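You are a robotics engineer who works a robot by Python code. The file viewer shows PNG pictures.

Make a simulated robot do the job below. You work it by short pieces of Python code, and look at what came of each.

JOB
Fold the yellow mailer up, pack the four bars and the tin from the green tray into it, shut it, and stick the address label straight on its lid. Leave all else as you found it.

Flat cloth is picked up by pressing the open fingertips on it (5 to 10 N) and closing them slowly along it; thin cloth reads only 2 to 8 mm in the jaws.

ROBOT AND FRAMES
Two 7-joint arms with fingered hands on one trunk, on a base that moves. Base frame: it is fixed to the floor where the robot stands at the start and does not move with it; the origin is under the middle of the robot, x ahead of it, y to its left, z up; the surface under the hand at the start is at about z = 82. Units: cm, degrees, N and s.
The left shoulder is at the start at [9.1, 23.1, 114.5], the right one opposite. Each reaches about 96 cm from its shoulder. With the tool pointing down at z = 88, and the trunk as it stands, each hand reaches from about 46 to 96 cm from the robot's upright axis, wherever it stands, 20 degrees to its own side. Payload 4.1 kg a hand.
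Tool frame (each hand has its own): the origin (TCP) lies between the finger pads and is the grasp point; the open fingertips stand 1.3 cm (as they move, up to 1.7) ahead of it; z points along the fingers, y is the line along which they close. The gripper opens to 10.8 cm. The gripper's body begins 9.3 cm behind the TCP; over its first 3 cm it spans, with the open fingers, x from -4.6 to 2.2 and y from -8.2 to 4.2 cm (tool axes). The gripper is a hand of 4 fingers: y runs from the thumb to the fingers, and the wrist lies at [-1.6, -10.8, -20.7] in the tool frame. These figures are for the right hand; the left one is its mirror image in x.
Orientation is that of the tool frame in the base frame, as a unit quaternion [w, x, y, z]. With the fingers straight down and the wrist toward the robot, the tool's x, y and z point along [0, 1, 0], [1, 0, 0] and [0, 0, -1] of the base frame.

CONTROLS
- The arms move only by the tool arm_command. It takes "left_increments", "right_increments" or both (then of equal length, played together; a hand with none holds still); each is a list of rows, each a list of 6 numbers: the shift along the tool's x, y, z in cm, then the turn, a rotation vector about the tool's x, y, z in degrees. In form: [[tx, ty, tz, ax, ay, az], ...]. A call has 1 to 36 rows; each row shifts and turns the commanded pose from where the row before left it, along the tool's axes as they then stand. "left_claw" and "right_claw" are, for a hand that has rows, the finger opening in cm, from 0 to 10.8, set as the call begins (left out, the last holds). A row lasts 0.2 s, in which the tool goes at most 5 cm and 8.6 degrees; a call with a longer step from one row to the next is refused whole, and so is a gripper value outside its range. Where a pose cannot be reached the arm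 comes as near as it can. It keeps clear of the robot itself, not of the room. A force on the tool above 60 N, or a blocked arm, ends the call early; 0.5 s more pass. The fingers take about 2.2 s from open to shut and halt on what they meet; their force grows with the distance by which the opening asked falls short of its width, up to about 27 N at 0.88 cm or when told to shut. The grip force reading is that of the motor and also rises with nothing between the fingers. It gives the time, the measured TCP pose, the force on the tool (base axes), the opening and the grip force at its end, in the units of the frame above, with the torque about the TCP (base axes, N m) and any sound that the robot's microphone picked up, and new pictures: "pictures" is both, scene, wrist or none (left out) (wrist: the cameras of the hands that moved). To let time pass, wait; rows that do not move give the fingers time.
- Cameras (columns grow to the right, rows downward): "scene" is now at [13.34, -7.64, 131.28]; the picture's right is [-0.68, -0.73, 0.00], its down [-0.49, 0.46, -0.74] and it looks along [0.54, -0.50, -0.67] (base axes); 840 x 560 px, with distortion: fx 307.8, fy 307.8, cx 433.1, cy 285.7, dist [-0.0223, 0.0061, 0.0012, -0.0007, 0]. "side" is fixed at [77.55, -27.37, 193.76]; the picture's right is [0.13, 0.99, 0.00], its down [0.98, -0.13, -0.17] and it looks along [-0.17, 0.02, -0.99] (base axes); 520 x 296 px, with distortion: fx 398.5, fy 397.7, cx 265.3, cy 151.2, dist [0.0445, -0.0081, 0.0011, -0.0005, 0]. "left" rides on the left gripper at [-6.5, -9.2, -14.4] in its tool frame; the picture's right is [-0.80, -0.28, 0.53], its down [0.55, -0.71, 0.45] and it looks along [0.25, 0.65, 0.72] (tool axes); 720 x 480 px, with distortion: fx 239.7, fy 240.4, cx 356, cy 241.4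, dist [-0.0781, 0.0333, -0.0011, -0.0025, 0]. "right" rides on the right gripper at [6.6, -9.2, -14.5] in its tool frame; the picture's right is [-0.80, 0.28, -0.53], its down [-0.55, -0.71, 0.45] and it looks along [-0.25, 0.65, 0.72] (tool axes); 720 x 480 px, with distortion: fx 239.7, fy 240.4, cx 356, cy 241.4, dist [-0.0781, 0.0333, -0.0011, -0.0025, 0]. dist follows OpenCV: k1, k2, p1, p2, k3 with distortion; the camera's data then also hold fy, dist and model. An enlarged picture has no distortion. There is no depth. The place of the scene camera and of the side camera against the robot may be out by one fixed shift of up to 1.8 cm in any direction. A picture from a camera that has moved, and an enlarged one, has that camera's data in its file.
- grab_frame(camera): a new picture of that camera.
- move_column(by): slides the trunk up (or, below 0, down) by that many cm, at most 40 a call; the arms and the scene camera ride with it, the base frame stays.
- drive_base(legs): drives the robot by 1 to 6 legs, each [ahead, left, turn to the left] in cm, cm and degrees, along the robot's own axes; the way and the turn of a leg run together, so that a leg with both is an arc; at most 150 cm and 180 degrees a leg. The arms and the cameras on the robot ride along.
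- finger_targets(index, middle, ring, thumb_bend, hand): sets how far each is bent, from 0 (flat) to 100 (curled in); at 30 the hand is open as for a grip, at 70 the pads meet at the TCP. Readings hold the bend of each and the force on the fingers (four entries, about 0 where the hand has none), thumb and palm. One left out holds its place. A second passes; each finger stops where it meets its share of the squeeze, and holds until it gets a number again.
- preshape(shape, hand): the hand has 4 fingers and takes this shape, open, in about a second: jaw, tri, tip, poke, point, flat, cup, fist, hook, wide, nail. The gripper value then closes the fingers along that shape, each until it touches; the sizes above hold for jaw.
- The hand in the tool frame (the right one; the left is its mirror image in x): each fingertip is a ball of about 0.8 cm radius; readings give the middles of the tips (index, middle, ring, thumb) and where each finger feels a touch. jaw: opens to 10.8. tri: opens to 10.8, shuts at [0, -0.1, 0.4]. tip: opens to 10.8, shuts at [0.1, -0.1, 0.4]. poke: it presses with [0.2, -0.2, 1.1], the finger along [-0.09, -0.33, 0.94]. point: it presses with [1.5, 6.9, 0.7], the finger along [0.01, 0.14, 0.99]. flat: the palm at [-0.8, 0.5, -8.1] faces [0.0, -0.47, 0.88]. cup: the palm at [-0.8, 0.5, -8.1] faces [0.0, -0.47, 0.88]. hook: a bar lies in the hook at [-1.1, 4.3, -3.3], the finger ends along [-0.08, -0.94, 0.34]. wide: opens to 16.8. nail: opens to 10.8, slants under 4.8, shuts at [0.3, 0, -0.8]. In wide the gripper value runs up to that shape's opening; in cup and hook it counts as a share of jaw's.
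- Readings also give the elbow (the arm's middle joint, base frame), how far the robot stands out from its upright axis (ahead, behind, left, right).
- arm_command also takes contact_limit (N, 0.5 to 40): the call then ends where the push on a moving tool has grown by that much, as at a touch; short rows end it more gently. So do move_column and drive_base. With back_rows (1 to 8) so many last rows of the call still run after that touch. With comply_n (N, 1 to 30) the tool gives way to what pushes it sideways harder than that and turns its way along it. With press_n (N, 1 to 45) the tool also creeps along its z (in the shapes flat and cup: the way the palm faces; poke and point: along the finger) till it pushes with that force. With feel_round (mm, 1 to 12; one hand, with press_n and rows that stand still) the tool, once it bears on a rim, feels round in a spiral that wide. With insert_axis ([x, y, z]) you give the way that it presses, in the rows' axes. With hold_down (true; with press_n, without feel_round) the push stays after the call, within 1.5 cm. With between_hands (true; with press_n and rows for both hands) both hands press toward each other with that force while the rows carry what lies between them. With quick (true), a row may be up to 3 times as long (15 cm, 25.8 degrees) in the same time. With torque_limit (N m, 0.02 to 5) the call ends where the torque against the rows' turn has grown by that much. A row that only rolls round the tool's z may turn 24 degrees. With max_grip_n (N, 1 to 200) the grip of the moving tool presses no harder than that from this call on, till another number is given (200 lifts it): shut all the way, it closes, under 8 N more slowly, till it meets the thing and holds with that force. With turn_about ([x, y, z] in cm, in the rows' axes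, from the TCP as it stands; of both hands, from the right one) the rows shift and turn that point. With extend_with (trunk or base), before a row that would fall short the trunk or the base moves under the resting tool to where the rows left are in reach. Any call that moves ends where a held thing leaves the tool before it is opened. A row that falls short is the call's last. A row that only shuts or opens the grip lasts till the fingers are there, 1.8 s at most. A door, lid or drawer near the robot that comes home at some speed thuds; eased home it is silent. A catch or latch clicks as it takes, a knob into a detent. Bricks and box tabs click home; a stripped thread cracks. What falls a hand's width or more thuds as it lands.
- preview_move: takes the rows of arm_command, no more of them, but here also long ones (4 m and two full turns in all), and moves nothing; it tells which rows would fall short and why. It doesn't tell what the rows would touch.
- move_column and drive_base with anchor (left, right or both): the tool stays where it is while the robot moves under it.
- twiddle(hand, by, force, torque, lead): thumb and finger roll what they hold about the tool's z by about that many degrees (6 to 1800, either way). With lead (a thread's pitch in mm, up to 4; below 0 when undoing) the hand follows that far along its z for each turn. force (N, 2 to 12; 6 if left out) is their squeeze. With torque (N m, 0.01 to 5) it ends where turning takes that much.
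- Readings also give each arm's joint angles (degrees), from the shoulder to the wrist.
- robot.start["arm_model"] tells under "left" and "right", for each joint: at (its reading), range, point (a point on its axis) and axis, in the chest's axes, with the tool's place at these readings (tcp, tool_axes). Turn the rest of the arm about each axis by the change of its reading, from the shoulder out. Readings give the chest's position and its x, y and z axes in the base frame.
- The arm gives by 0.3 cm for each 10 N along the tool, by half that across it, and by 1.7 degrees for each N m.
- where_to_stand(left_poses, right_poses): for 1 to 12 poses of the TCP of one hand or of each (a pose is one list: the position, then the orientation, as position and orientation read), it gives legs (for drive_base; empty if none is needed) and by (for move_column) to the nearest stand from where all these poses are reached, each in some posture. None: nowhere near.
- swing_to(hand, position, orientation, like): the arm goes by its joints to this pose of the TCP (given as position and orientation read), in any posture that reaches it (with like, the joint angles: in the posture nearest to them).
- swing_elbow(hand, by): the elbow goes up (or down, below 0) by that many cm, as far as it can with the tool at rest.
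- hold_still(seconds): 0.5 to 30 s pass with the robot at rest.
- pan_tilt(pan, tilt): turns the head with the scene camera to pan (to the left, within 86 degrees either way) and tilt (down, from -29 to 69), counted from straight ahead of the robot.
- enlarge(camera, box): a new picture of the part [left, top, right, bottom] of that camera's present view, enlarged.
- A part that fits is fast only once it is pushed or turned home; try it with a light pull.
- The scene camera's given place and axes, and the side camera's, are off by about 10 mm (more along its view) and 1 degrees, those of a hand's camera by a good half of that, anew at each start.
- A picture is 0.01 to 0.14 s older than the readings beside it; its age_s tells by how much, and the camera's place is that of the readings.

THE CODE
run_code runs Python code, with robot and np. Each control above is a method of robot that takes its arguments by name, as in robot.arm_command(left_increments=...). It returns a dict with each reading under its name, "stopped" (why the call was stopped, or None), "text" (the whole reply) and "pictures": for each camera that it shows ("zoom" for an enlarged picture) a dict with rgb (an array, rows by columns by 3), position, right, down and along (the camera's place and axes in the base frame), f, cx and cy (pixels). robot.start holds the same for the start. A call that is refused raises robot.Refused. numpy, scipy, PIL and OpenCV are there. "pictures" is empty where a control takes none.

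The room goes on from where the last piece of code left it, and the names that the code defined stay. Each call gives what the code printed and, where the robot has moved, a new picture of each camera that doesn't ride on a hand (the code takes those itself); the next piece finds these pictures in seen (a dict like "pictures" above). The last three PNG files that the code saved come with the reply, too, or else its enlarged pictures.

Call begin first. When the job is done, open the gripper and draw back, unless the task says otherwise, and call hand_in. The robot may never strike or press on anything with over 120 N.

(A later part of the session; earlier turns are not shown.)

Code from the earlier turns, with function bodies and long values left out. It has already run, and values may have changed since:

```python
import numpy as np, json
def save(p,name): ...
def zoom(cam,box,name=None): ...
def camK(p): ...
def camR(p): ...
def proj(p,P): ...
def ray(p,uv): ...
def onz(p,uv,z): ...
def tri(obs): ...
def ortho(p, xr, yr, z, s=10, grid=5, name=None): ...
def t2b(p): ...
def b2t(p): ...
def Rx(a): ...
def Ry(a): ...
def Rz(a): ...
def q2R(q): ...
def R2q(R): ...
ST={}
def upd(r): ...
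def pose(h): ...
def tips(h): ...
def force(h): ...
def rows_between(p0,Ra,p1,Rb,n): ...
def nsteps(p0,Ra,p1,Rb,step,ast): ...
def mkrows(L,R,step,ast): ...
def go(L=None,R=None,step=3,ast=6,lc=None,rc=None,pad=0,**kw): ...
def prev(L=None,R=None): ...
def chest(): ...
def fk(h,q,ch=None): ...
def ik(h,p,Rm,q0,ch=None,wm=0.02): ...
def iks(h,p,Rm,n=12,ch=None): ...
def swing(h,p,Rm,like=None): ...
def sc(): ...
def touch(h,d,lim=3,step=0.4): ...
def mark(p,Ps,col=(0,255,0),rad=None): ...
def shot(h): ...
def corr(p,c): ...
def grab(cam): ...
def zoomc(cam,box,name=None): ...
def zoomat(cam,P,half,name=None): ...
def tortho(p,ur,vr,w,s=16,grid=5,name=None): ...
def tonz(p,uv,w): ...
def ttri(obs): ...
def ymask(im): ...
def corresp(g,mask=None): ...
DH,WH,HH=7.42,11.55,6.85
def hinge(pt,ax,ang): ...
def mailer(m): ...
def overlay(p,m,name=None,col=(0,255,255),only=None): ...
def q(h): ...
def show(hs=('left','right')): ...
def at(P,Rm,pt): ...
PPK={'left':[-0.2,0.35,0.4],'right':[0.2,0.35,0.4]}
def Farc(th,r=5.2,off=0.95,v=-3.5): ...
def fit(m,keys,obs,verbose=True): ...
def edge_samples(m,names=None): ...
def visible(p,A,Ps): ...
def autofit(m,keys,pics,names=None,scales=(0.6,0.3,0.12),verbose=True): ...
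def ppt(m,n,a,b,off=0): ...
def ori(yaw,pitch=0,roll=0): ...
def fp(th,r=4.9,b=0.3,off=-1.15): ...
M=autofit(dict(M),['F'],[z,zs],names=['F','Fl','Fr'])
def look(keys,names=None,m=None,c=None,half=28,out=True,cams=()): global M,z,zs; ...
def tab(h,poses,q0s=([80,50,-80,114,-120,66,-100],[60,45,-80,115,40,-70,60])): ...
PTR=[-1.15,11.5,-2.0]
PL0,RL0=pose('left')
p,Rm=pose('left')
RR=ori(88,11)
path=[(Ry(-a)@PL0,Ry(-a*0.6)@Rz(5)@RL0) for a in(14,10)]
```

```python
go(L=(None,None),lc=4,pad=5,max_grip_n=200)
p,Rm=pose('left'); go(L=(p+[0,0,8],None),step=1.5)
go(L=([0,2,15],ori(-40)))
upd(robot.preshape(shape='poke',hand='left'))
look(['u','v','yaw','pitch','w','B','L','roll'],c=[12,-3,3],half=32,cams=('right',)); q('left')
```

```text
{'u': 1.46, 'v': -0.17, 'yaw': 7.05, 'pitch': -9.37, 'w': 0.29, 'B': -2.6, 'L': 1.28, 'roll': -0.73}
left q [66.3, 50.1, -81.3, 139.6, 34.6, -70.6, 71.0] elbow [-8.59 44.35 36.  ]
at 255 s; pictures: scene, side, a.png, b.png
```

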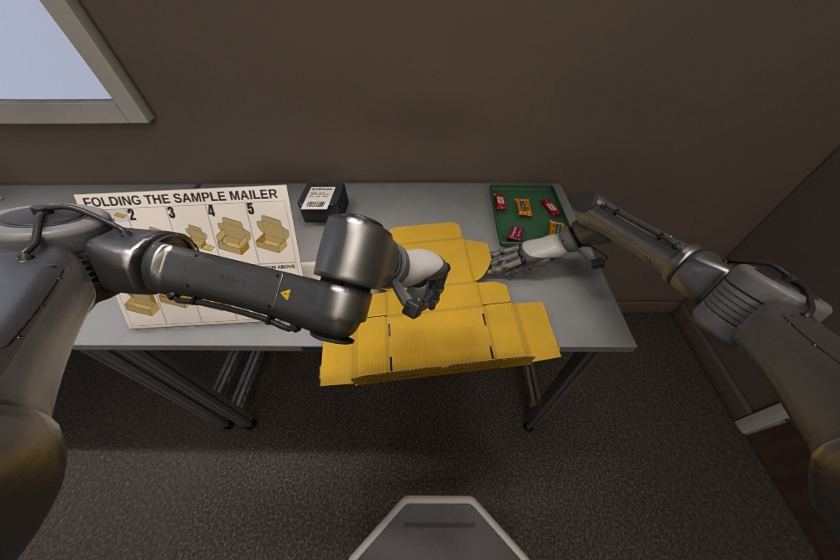

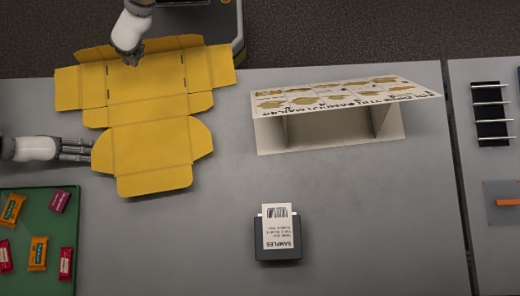

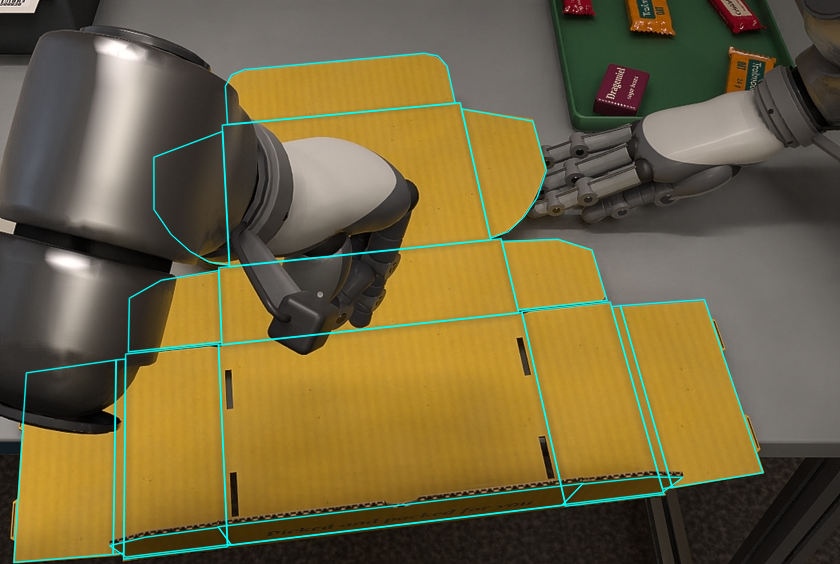

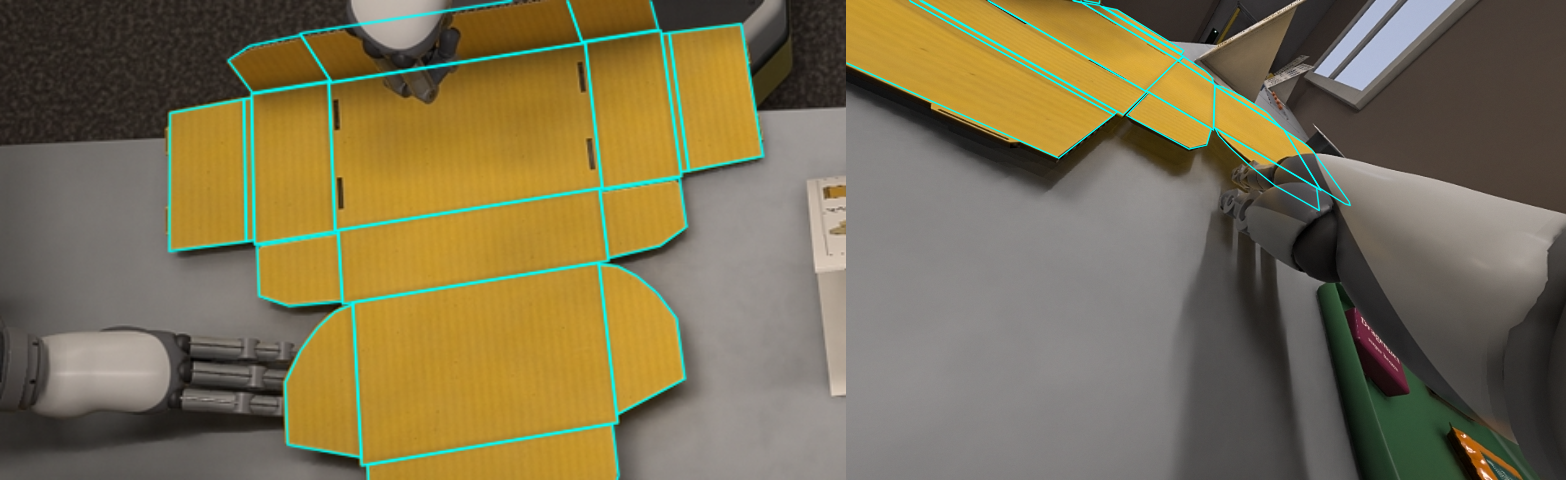

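```python
RL=ori(-45)
go(L=[at([3.2,0,5],RL,PPK['left'])])
touch('left',[0,0,-4.5],6,step=0.4); show('left')
go(L=(None,None),pad=6,press_n=22,hold_down=True); show(); q('left')
look(['u','v','yaw','B','L','Wr'],m=dict(pitch=0,roll=0,w=0,B=9,L=3),c=[12,-3,3],half=32,cams=('right',))
```

```text
L p [3.08 0.46 1.79] z [ 0.  0. -1.] y [ 0.7  -0.71  0.  ] F [0.18 0.22 4.  ] open 0.0 ff [0.5, 0.0, 0.0, 0.2, 0.0, 0.1] q [56, 43, -87, 121, 23, -56, 61]
  >> left_touch: [[-0.45, 0.29, 1.18], -, -, -]
  >> right_touch: [-, [-1.28, 10.88, -3.82], -, -]
  >> stopped in row 12 (left hand): the force on the tool changed by as much as was asked; the commanded pose now lies on the row's line, as far along as the tool got
L p [3.26 0.42 1.56] z [ 0.01 -0.01 -1.  ] y [ 0.7  -0.71  0.02] F [ 2.26 -1.48 23.2 ] open 0.0 ff [22.0, 0.0, 0.1, 0.0, 0.0, 0.1] q [55, 43, -87, 121, 22, -55, 61]
R p [ 21.54 -22.42  -2.5 ] z [ 0.01  0.19 -0.98] y [0.03 0.98 0.19] F [-0.93  0.21 -2.1 ] open 0.02 ff [0.1, 1.7, 0.1, 0.0, 0.0, 0.0] q [52, 40, -51, 58, 114, -66, -80]
  >> left_mean force: [1.54, -2.04, 17.48]
  >> left_still pressing with: 22
  >> left_touch: [[-0.54, 0.29, 1.14], -, -, -]
  >> right_mean force: [-0.05, -0.6, -1.65]
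  >> right_touch: [-, [-1.13, 11.19, -3.57], -, -]
left q [54.6, 43.2, -87.2, 120.8, 21.7, -54.7, 60.9] elbow [-10.56  42.8   27.78]
{'u': 1.54, 'v': 0.05, 'yaw': 9.65, 'B': 8.75, 'L': 2.11, 'Wr': 13.0}
at 261 s; pictures: scene, side, a.png, b.png
```

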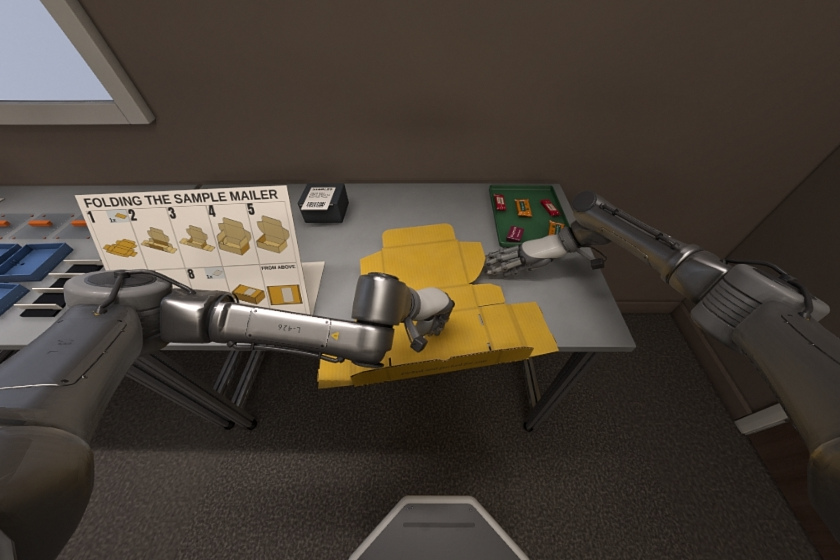

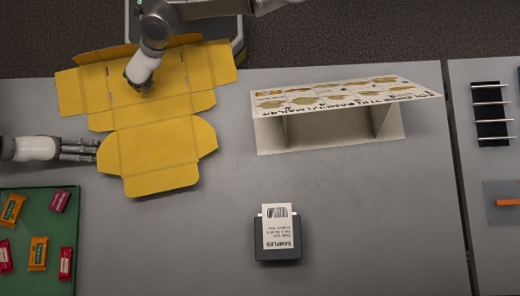

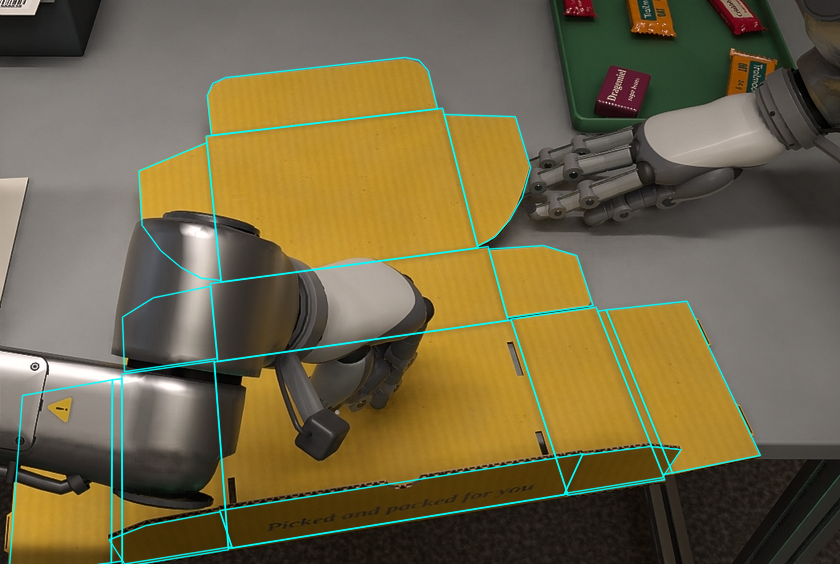

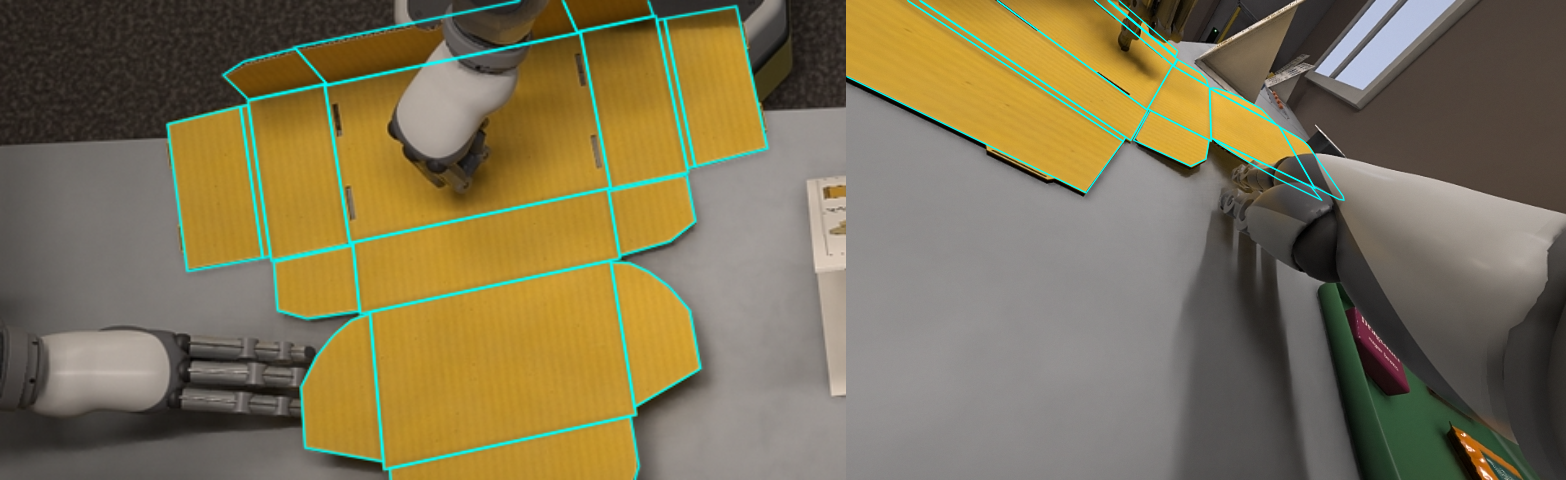

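```python
A0=DH+HH
PIX=[1.35,10.4,-2.75]
print(tips('right')[0], ppt(dict(M,B=12,L=0),'L',A0+6,-13.5,-1.1))
p,Rm=pose('right')
go(R=(p+[0,3,0.9],None),step=0.6,contact_limit=6); show('right')
def bp(th,b=-11.5,a=6.0,off=-1.1): return ppt(dict(M,B=th,L=0),'L',A0+a,b,off)
path=[at(bp(20,-12.8),ori(90,13),PIX),at(bp(32,-12),ori(92,15),PIX),at(bp(45),ori(94,15),PIX)]
print(prev(R=path))
for w in path:
    go(R=w,step=0.8,pad=1); print(force('right'),ST['right_finger forces'],force('left'))
show()
look(['u','v','yaw','B','L','Wr'],m=dict(B=40,L=8,Wr=15),c=[12,-3,6],half=32,cams=('right',))
```

```text
[ 20.49 -12.84   1.6 ] [23.73 -9.87  1.8 ]
R p [ 21.68 -19.56  -1.48] z [ 0.01  0.19 -0.98] y [0.03 0.98 0.19] F [ 0.07 -2.71 -2.7 ] open 0.02 ff [0.0, 3.2, 0.1, 0.0, 0.1, 0.1] q [53, 39, -52, 62, 112, -64, -76]
  >> left_still pressing with: 22
  >> left_touch: [[-0.6, -0.01, 1.09], -, -, -]
  >> right_touch: [-, [-0.68, 12.18, -3.27], -, -]
every row is in reach
right fingertips at the last pose, as now bent (base frame): [[49.7, -65.1, 90.0], [52.1, -63.6, 90.8], [54.5, -64.8, 90.4], [49.5, -69.8, 89.6]]
[ 0.46 -1.56 -1.  ] [0.0, 1.3, 0.1, 0.1, 0.1, 0.0] [-0.57  1.65 25.3 ]
[ 1.61 -2.05 -3.2 ] [2.4, 1.1, 0.0, 0.0, 0.0, 0.0] [-2.29  2.79 25.  ]
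[ 2.31 -2.99 -3.2 ] [1.5, 2.1, 0.0, 0.0, 0.0, 0.1] [ 0.45 -0.46 24.  ]
L p [3.03 0.63 1.33] z [ 0.01 -0.01 -1.  ] y [ 0.7  -0.72  0.01] F [ 0.45 -0.46 24.  ] open 0.0 ff [24.1, 0.1, 0.1, 0.1, 0.0, 0.0] q [55, 43, -87, 121, 22, -55, 61]
R p [ 22.64 -17.76   3.12] z [-0.02  0.26 -0.97] y [-0.06  0.97  0.26] F [ 2.31 -2.99 -3.2 ] open 0.0 ff [1.5, 2.1, 0.0, 0.0, 0.0, 0.1] q [57, 38, -50, 58, 116, -71, -79]
  >> left_still pressing with: 22
  >> left_touch: [[-0.54, -0.06, 1.02], -, -, -]
  >> right_touch: [[1.78, 11.3, -2.7], [-0.82, 12.29, -1.87], -, -]
{'u': 1.12, 'v': 0.38, 'yaw': 12.88, 'B': 20.95, 'L': 9.14, 'Wr': 67.23}
at 267 s; pictures: scene, side, a.png, b.png
```

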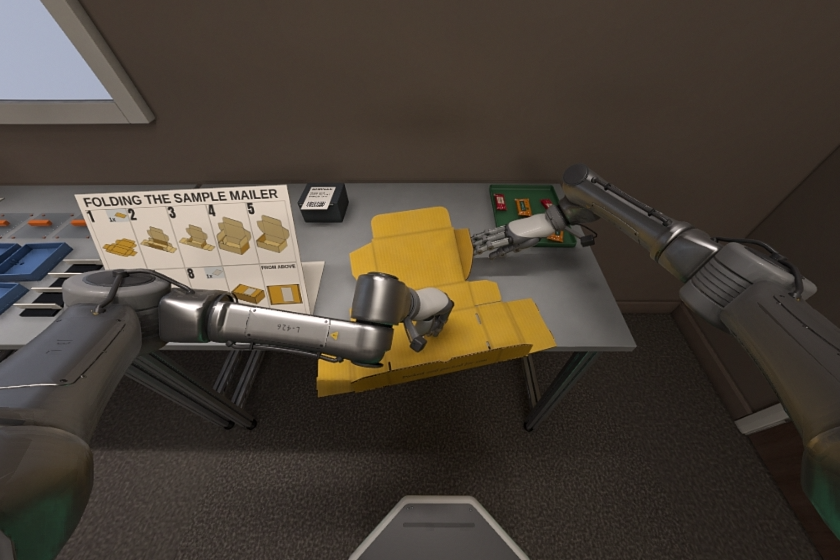

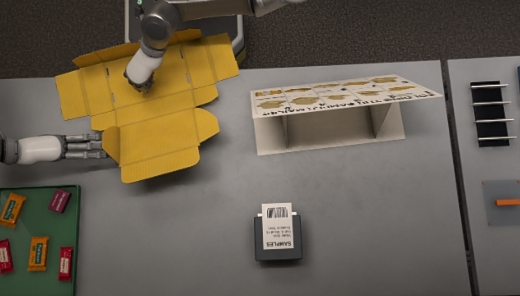

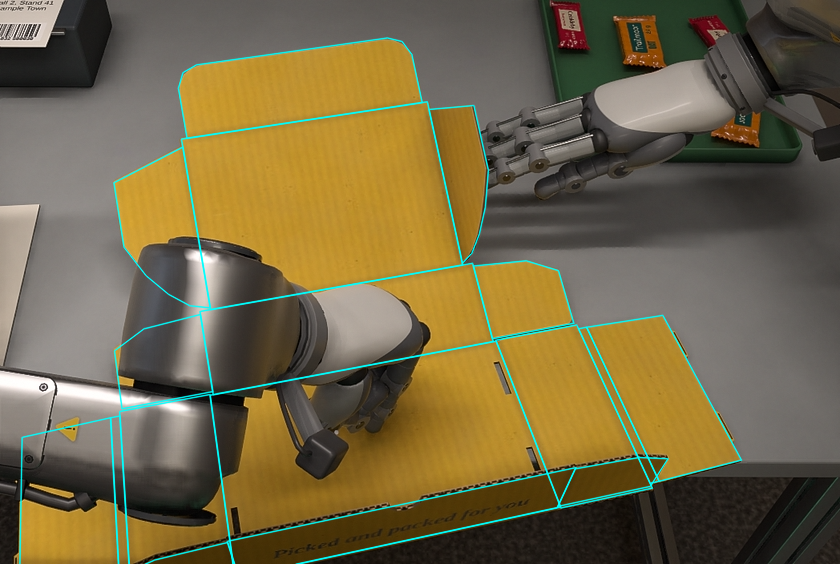

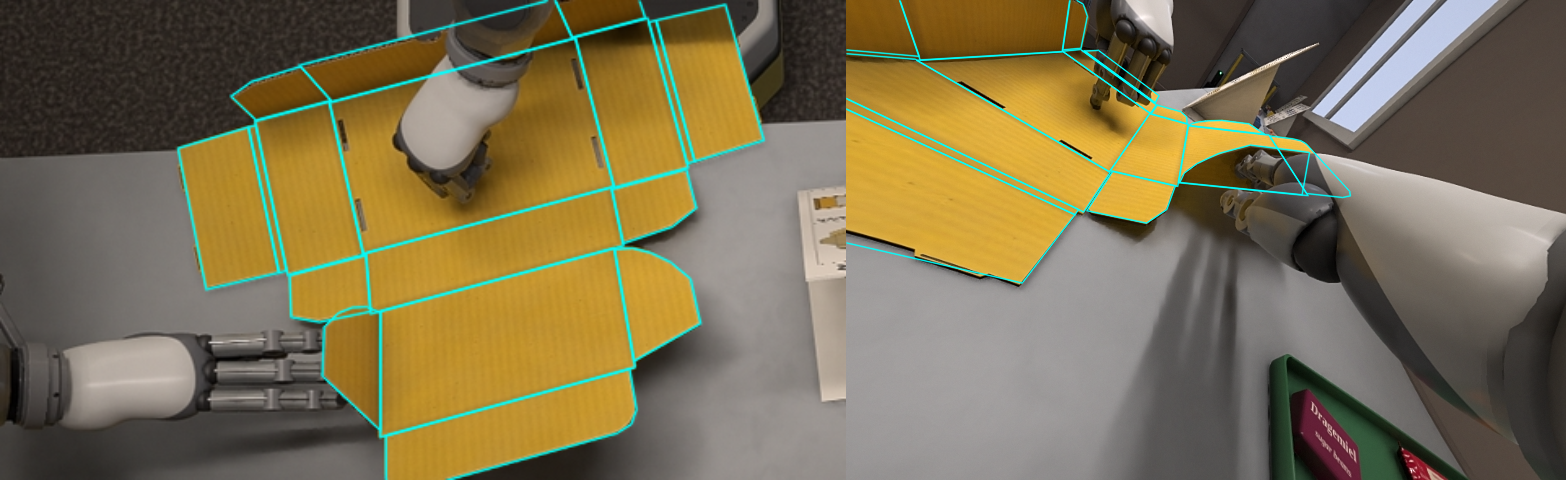

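```python
PMD=[-1.15,11.5,-2.0]
def bx(a,b,w): # box-aligned point, height above table
    return np.r_[(Rz(M['yaw'])@[a,b,0])[:2]+[M['u'],M['v']],w]
print(tips('right'), bx(A0+8,-11.5,2.2),bx(A0+8,-8,2))
go(L=(None,None),pad=3,press_n=30,hold_down=True)
RR=ori(92,10)
go(R=[at(bx(A0+7.8,-13,3.5),RR,PMD),at(bx(A0+7.8,-11.5,1.9),RR,PMD)],step=0.7,pad=1); show('right')
go(R=[at(bx(A0+7.8,-7.5,1.9),RR,PMD)],step=0.6,contact_limit=4); show('right'); print(tips('right'))
look(['u','v','yaw','B','L','Wr'],m=dict(B=10,L=4,Wr=40),c=[12,-3,6],half=32,cams=('right',))
```

```text
[[ 20.79  -8.41   8.55]
 [ 23.1   -7.23   7.96]
 [ 25.55  -7.95   8.33]
 [ 20.98 -13.42   7.5 ]] [25.39 -5.87  2.2 ] [24.61 -2.45  2.  ]
R p [ 24.64 -16.5   -1.99] z [-0.01  0.18 -0.98] y [-0.05  0.98  0.18] F [-0.34 -0.64 -0.2 ] open 0.0 ff [0.4, 0.1, 0.0, 0.0, 0.0, 0.0] q [59, 29, -51, 43, 111, -71, -85]
  >> left_still pressing with: 30
  >> left_touch: [[-0.74, -0.7, 0.78], -, -, -]
  >> right_touch: [[1.76, 10.82, -3.35], -, -, -]
R p [ 23.34 -13.28  -2.12] z [-0.01  0.18 -0.98] y [-0.03  0.98  0.18] F [ 1.11 -2.1  -1.1 ] open 10.36 ff [3.2, 0.0, 0.1, 0.0, 0.0, 0.1] q [58, 31, -54, 52, 111, -65, -78]
  >> left_still pressing with: 30
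  >> left_touch: [[-0.92, -1.56, 0.46], -, -, -]
  >> right_touch: [[1.77, 10.77, -3.1], -, -, -]
[[21.87 -3.67  2.14]
 [24.11 -2.42  1.89]
 [26.47 -3.15  2.29]
 [21.78 -8.56  1.88]]
{'u': -0.19, 'v': 1.21, 'yaw': 17.15, 'B': 12.21, 'L': 0.84, 'Wr': 46.34}
at 273 s; pictures: scene, side, a.png, b.png
```

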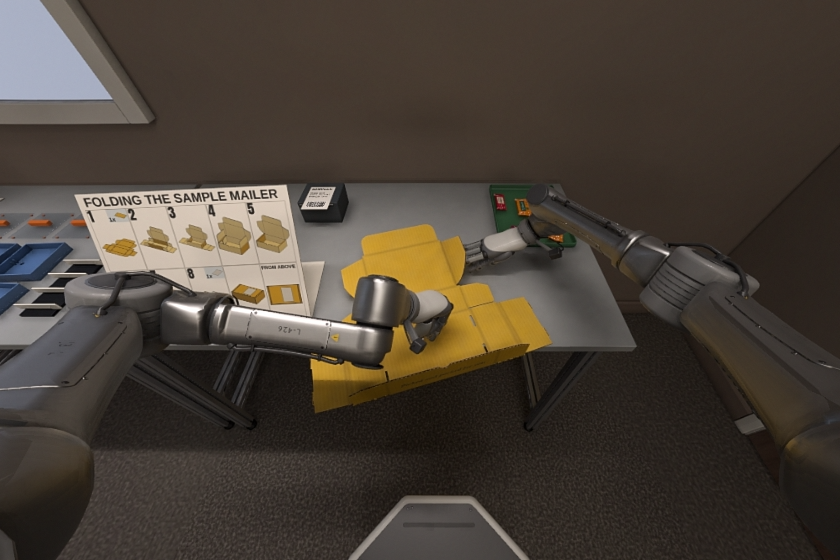

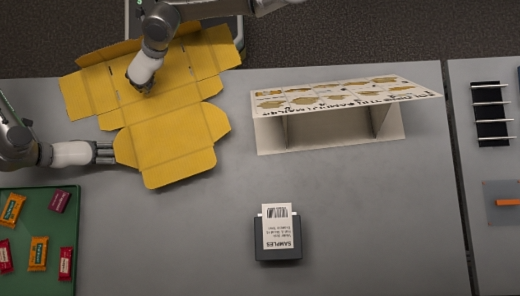

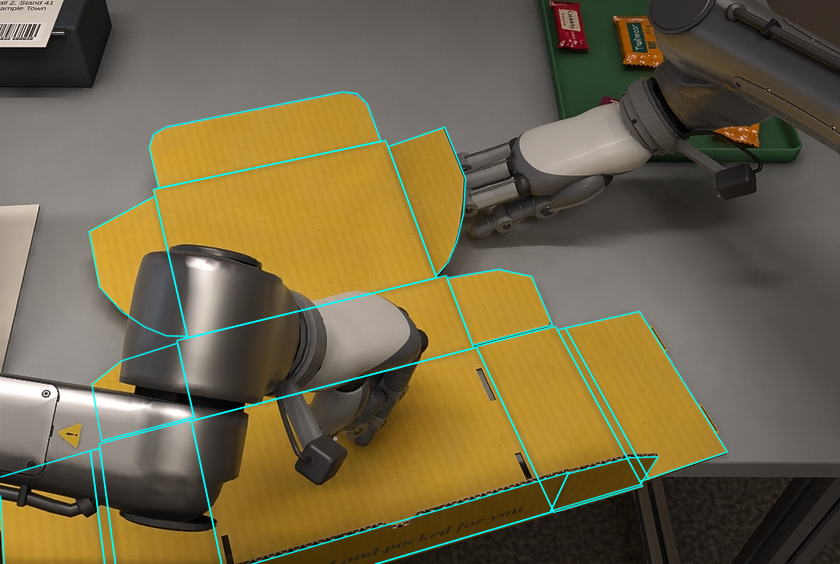

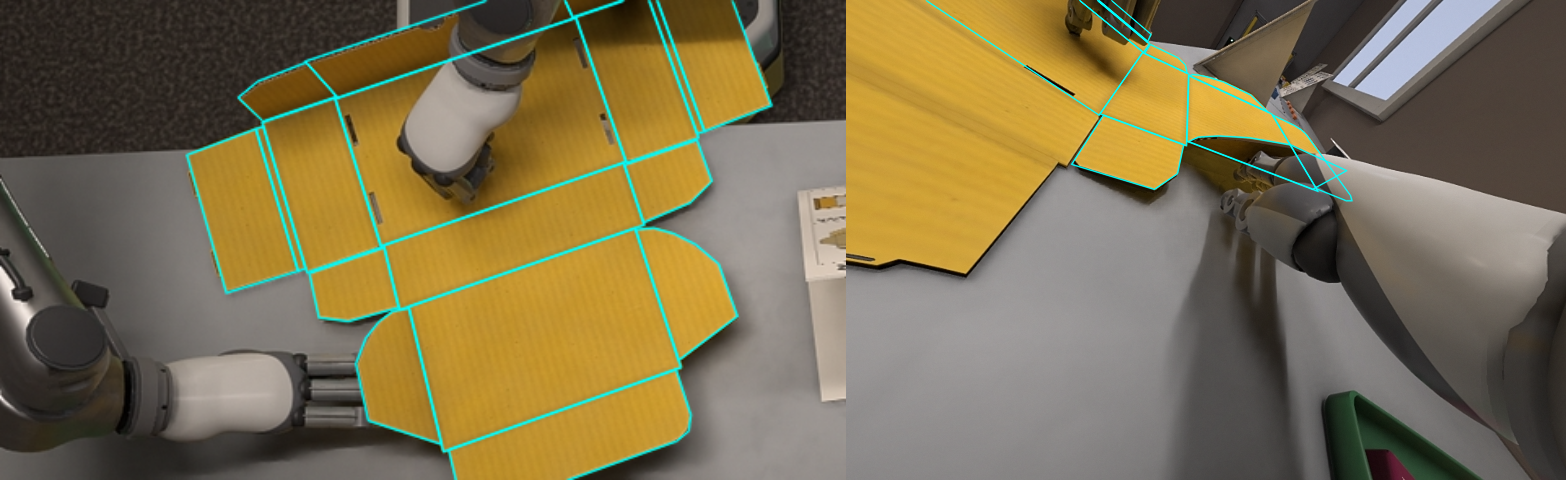

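```python
p,Rm=pose('right'); go(R=[(p+[1,-6,-0.3],None),(p+[0,-11,4],None)],step=1)
p,Rm=pose('left'); go(L=(p+[0,0,0.8],None),step=0.2); go(L=(p+[0,0,12],None),step=2)
upd(robot.preshape(shape='jaw',hand='left'))
look(['u','v','yaw','B','L','Wr','F'],m=dict(B=3,L=0,Wr=40,F=88),c=[10,-1,3],half=33)
```

```text
{'u': 0.04, 'v': 1.18, 'yaw': 17.27, 'B': 0.5, 'L': -0.84, 'Wr': 44.52, 'F': 94.1}
at 281 s; pictures: scene, side, a.png, b.png
```

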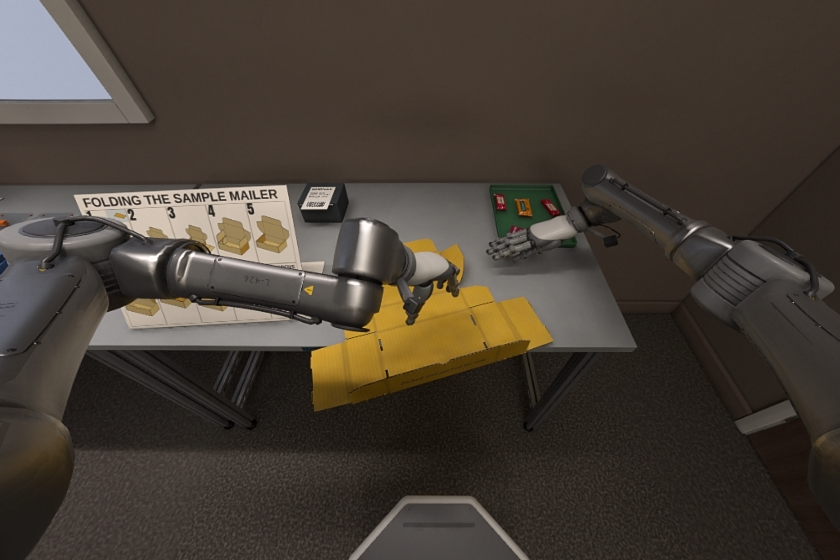

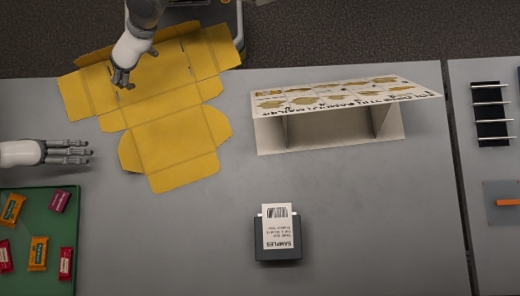

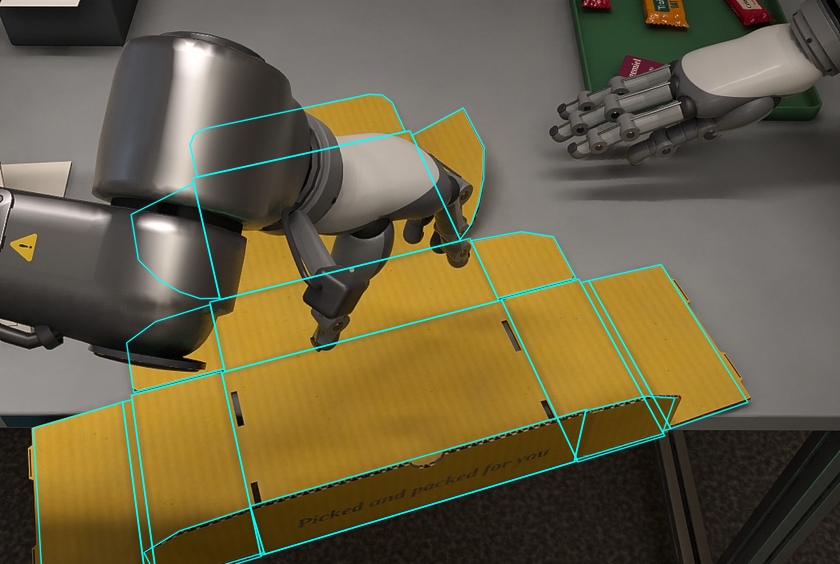

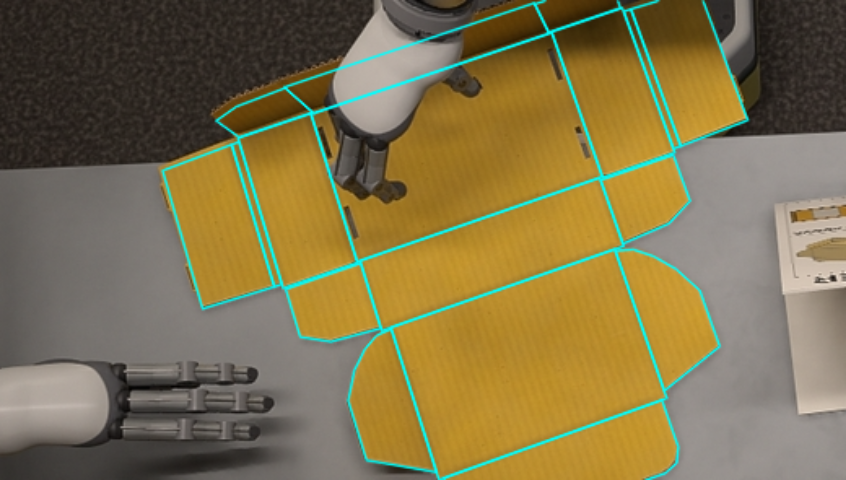

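```python
M['F']=89
go(L=([2,20,24],ori(-45)),R=([8,-22,16],ori(50)))
upd(robot.preshape(shape='jaw',hand='right'))
P=ppt(M,'F',-DH-4.2,0.3,-0.12); RR=ori(M['yaw']); print(P)
print(prev(R=[(P+[0,-3,12],ori(25)),(P+[0,0,6],RR),(P,RR),(P+[7,0,0],ori(-8))]))
go(R=[(P+[0,-3,12],ori(25)),(P+[0,0,6],RR)],rc=5); show('right')
go(R=(P,RR),step=1,contact_limit=4); show('right')
go(R=(None,None),rc=0,max_grip_n=24,pad=4); show('right')
p,_=pose('right')
go(R=[(p+[1,0.5,0.15],ori(5)),(p+[3,1,0.15],ori(-4))],step=0.5,ast=1.2,pad=2); show('right')
look(['u','v','yaw','F'],m=dict(u=3.3,v=0.5,yaw=3),c=[12,-1,3],half=33)
```

```text
[-7.32 -0.79  4.4 ]
right hand would fall short: row 3, 4 (row 3: joint 3, 4 at its end (1 is at the shoulder); short by 4.7 cm and 5.0 degrees; another posture of the arm reaches the last pose; with extend_with the robot looks for a place from which the rows are in reach)
right fingertips at the last pose, as now bent (base frame): [[36.0, -56.0, 86.0], [35.6, -57.9, 85.9], [35.5, -59.6, 86.4], [23.8, -54.7, 86.1]]
R p [-3.9  -7.69 16.23] z [-0.01 -0.   -1.  ] y [ 0.86  0.51 -0.01] F [ 0.8   1.08 -0.4 ] open 5.03 ff [0.1, 0.0, 0.0, 0.0, 0.0, 0.0] q [119, 45, -146, 144, 3, -46, 136]
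  >> right hand out of reach, approached as far as the arm can: row 7 (row 7: joint 3, 4 at its end (1 is at the shoulder); short by 2.4 cm and 3.0 degrees)
R p [-7.06 -0.9   4.42] z [ 0. -0. -1.] y [ 0.95  0.3  -0.  ] F [ 0.83 -1.22 -0.1 ] open 5.03 ff [0.0, 0.0, 0.1, 0.0, 0.0, 0.0] q [91, 29, -127, 139, 15, -78, 136]
R p [-7.06 -0.91  4.39] z [ 0. -0. -1.] y [ 0.95  0.3  -0.  ] F [-0.05  0.5   1.1 ] open 0.01 ff [14.6, 6.2, 2.9, 0.1, 23.5, 0.1] q [91, 29, -128, 139, 15, -78, 136]
  >> left_mean force: [0.1, 0.1, -0.03]
  >> right_mean force: [0.29, -0.01, 0.06]
  >> right_touch: [[0.92, -0.26, 0.5], [-1.03, -0.25, 0.4], [-2.68, -0.3, 0.0], [0.12, -0.46, 0.27]]
R p [-4.16  0.05  4.5 ] z [-0.  0. -1.] y [ 1.   -0.07 -0.  ] F [0.1  0.01 0.3 ] open 0.01 ff [14.0, 6.4, 3.0, 0.0, 23.6, 0.0] q [89, 25, -119, 134, 32, -88, 147]
  >> left_mean force: [0.22, -0.08, 0.08]
  >> right_mean force: [0.04, -0.18, -0.21]
  >> right_touch: [[0.93, -0.19, 0.39], [-0.83, -0.18, 0.41], [-2.72, -0.24, -0.02], [0.14, -0.56, 0.38]]
{'u': 3.05, 'v': -0.38, 'yaw': -4.05, 'F': 86.91}
at 303 s; pictures: scene, side, a.png, b.png
```

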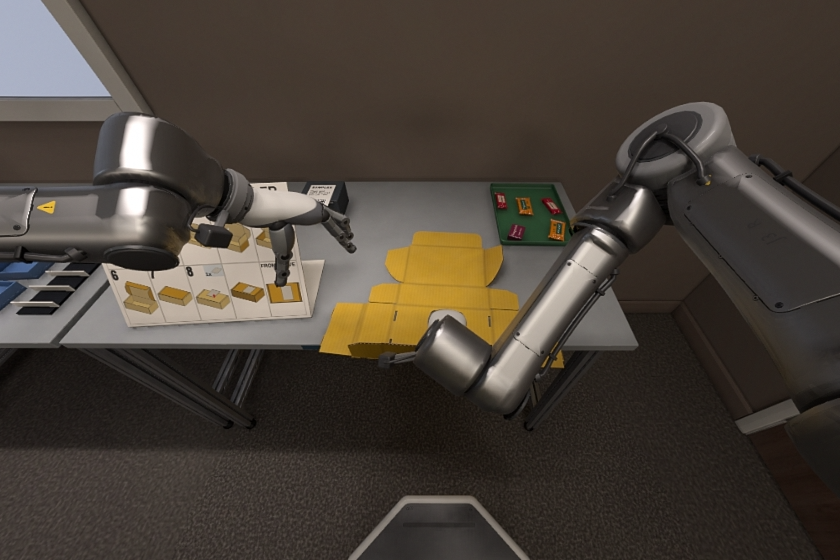

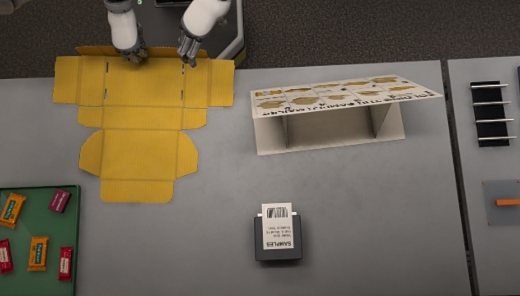

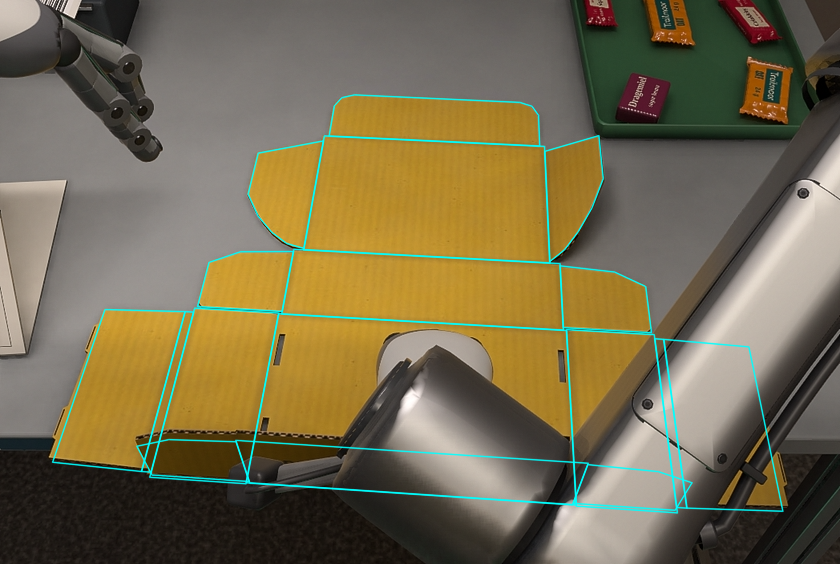

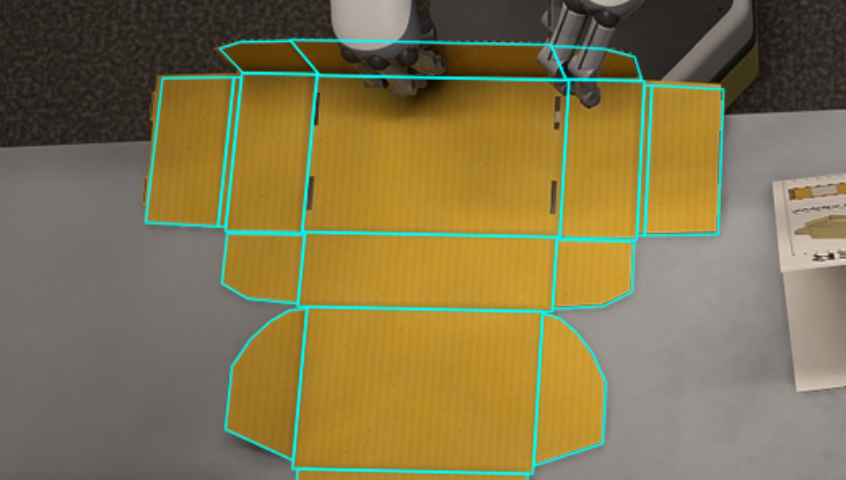

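```python
p,_=pose('right')
go(R=[(p+[1.5,0.8,0],ori(0)),(p+[3.6,2.0,-0.1],ori(0))],step=0.5,ast=1.2,pad=2); show('right')
go(R=(None,None),rc=4,pad=5,max_grip_n=200)
p,_=pose('right'); go(R=(p+[0,0,6],None),step=1.5); go(R=[([6,-12,14],ori(35)),([14,-26,12],ori(80,8))])
upd(robot.preshape(shape='flat',hand='right')); upd(robot.preshape(shape='poke',hand='left'))
r=upd(robot.drive_base(legs=[[4,0,0]])); print(r['stopped'],chest()[0])
look(['u','v','yaw','F','Wr'],m=dict(u=6.7,v=2,yaw=0),c=[14,1,3],half=33); show()
```

```text
R p [-0.55  2.12  4.43] z [ 0.  0. -1.] y [ 1.   -0.01  0.  ] F [-0.78 -0.28 -0.2 ] open 0.01 ff [14.4, 6.0, 1.9, 0.1, 22.6, 0.0] q [90, 25, -118, 127, 32, -81, 141]
  >> left_mean force: [-0.13, 0.08, 0.41]
  >> right_mean force: [-0.37, -0.09, 0.14]
  >> right_touch: [[0.97, -0.16, 0.35], [-0.91, -0.32, 0.4], [-2.85, -0.25, 0.02], [0.1, -0.48, 0.35]]
None [-43.88  -0.58  41.96]
{'u': 6.73, 'v': 1.71, 'yaw': -2.0, 'F': 92.59, 'Wr': 43.64}
L p [ 5.66 20.11 24.2 ] z [ 0. -0. -1.] y [ 0.71 -0.7   0.  ] F [-0.82 -0.89  0.2 ] open 0.0 ff [0.0, 0.0, 0.1, 0.1, 0.0, 0.1] q [72, 87, -76, 144, 66, -46, 40]
R p [ 18.1  -25.83  12.22] z [ 0.02  0.14 -0.99] y [0.16 0.98 0.14] F [ 0.3   0.03 -0.1 ] open 10.36 ff [0.0, 0.0, 0.0, 0.1, 0.0, 0.1] q [91, 67, -129, 90, 5, 37, 65]
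at 318 s; pictures: scene, side, a.png, b.png
```

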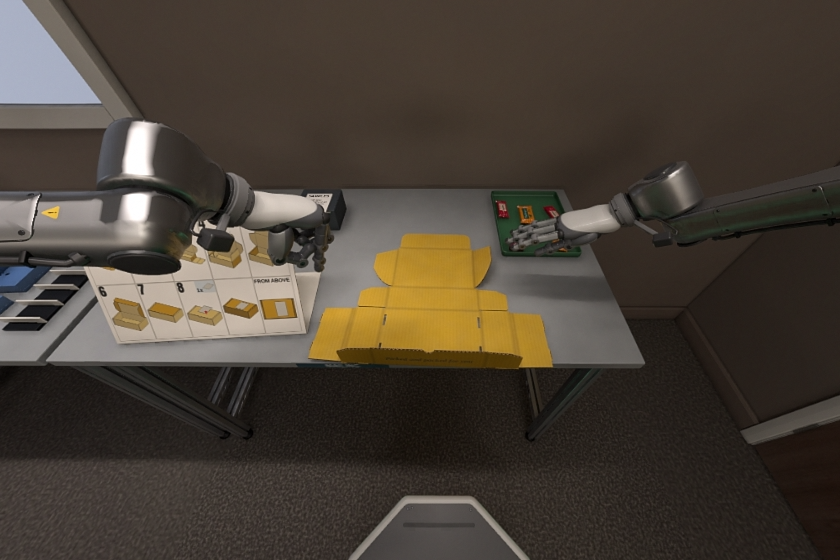

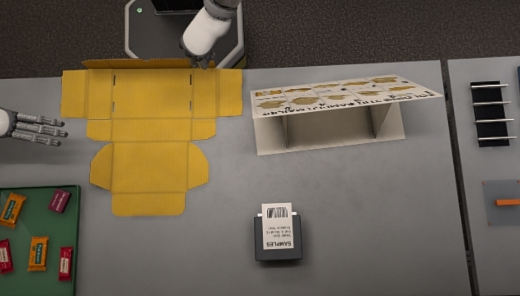

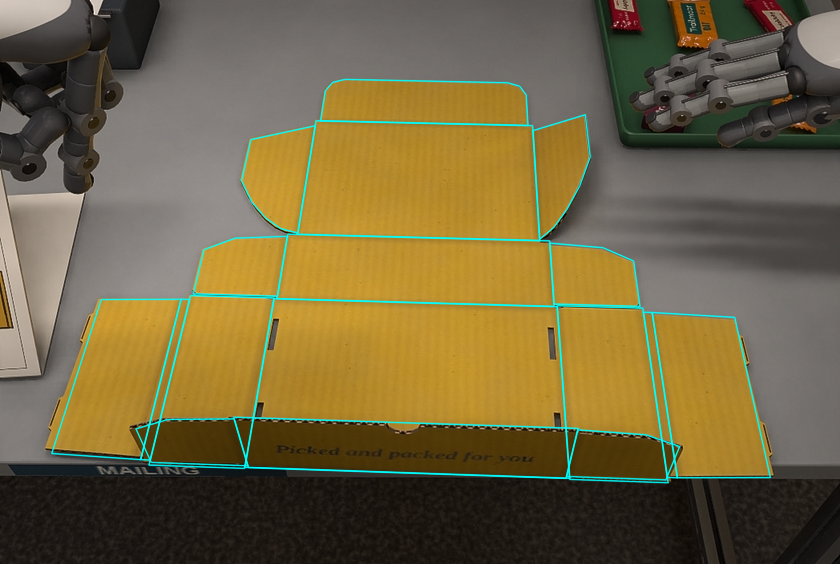

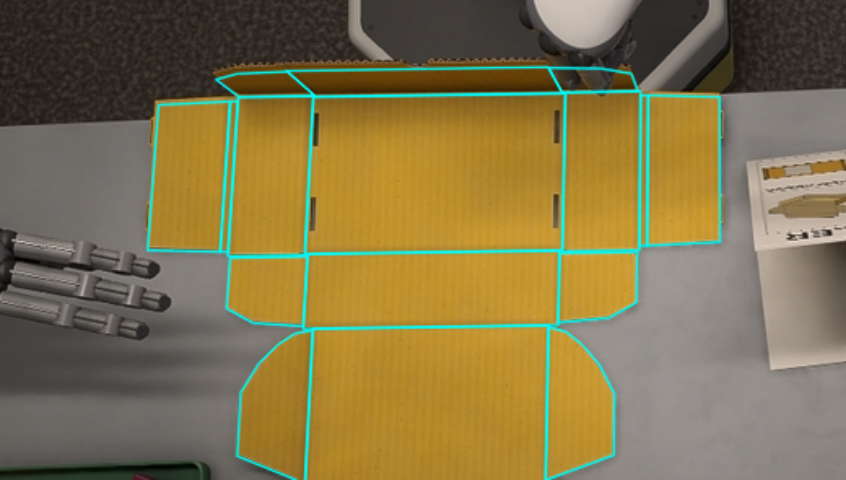

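```python
def hold(h,P,Rm,N=20,above=6,pre=None):
    k='L' if h=='left' else 'R'
    P=np.array(P,float)
    go(**{k:(pre or [])+[at(P+[0,0,above],Rm,PPK[h]),at(P+[0,0,2.2],Rm,PPK[h])]},step=2.5)
    touch(h,[0,0,-2.2],6,step=0.4)
    go(**{k:(None,None)},pad=5,press_n=N,hold_down=True); show(h); print('tip',tips(h)[0])
hold('left',bx(0.3,0,0),ori(-50,10),pre=[([5,6,16],ori(-50,5))])
look(['u','v','yaw','F','Wr','B','L'],c=[14,1,3],half=33)
RR=ori(88,10)
path=[at(bx(A0+4.5,-19,3),RR,PIX),at(bx(A0+4.5,-16,1.4),RR,PIX),at(bx(A0+4.5,-12.5,1.3),RR,PIX),at(bx(A0-1,-11.5,9),RR,PIX)]
print(prev(R=path))
```

```text
L p [6.96 2.07 1.31] z [ 0.12 -0.14 -0.98] y [ 0.63 -0.76  0.18] F [-0.32  0.17 20.7 ] open 0.0 ff [20.4, 0.0, 0.0, 0.0, 0.1, 0.0] q [44, 47, -81, 121, 12, -44, 54]
  >> left_mean force: [0.25, 0.14, 16.35]
  >> left_still pressing with: 20
  >> left_touch: [[-0.61, 0.38, 1.14], -, -, -]
  >> right_mean force: [0.13, 0.04, 0.06]
tip [6.76 1.84 1.  ]
{'u': 6.63, 'v': 1.78, 'yaw': -2.09, 'F': 87.3, 'Wr': 43.73, 'B': 4.15, 'L': -1.97}
every row is in reach
right fingertips at the last pose, as now bent (base frame): [[48.4, -66.7, 90.9], [50.9, -65.8, 90.5], [53.3, -67.0, 90.9], [47.6, -71.5, 90.4]]
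at 324 s; pictures: scene, side, a.png, b.png
```

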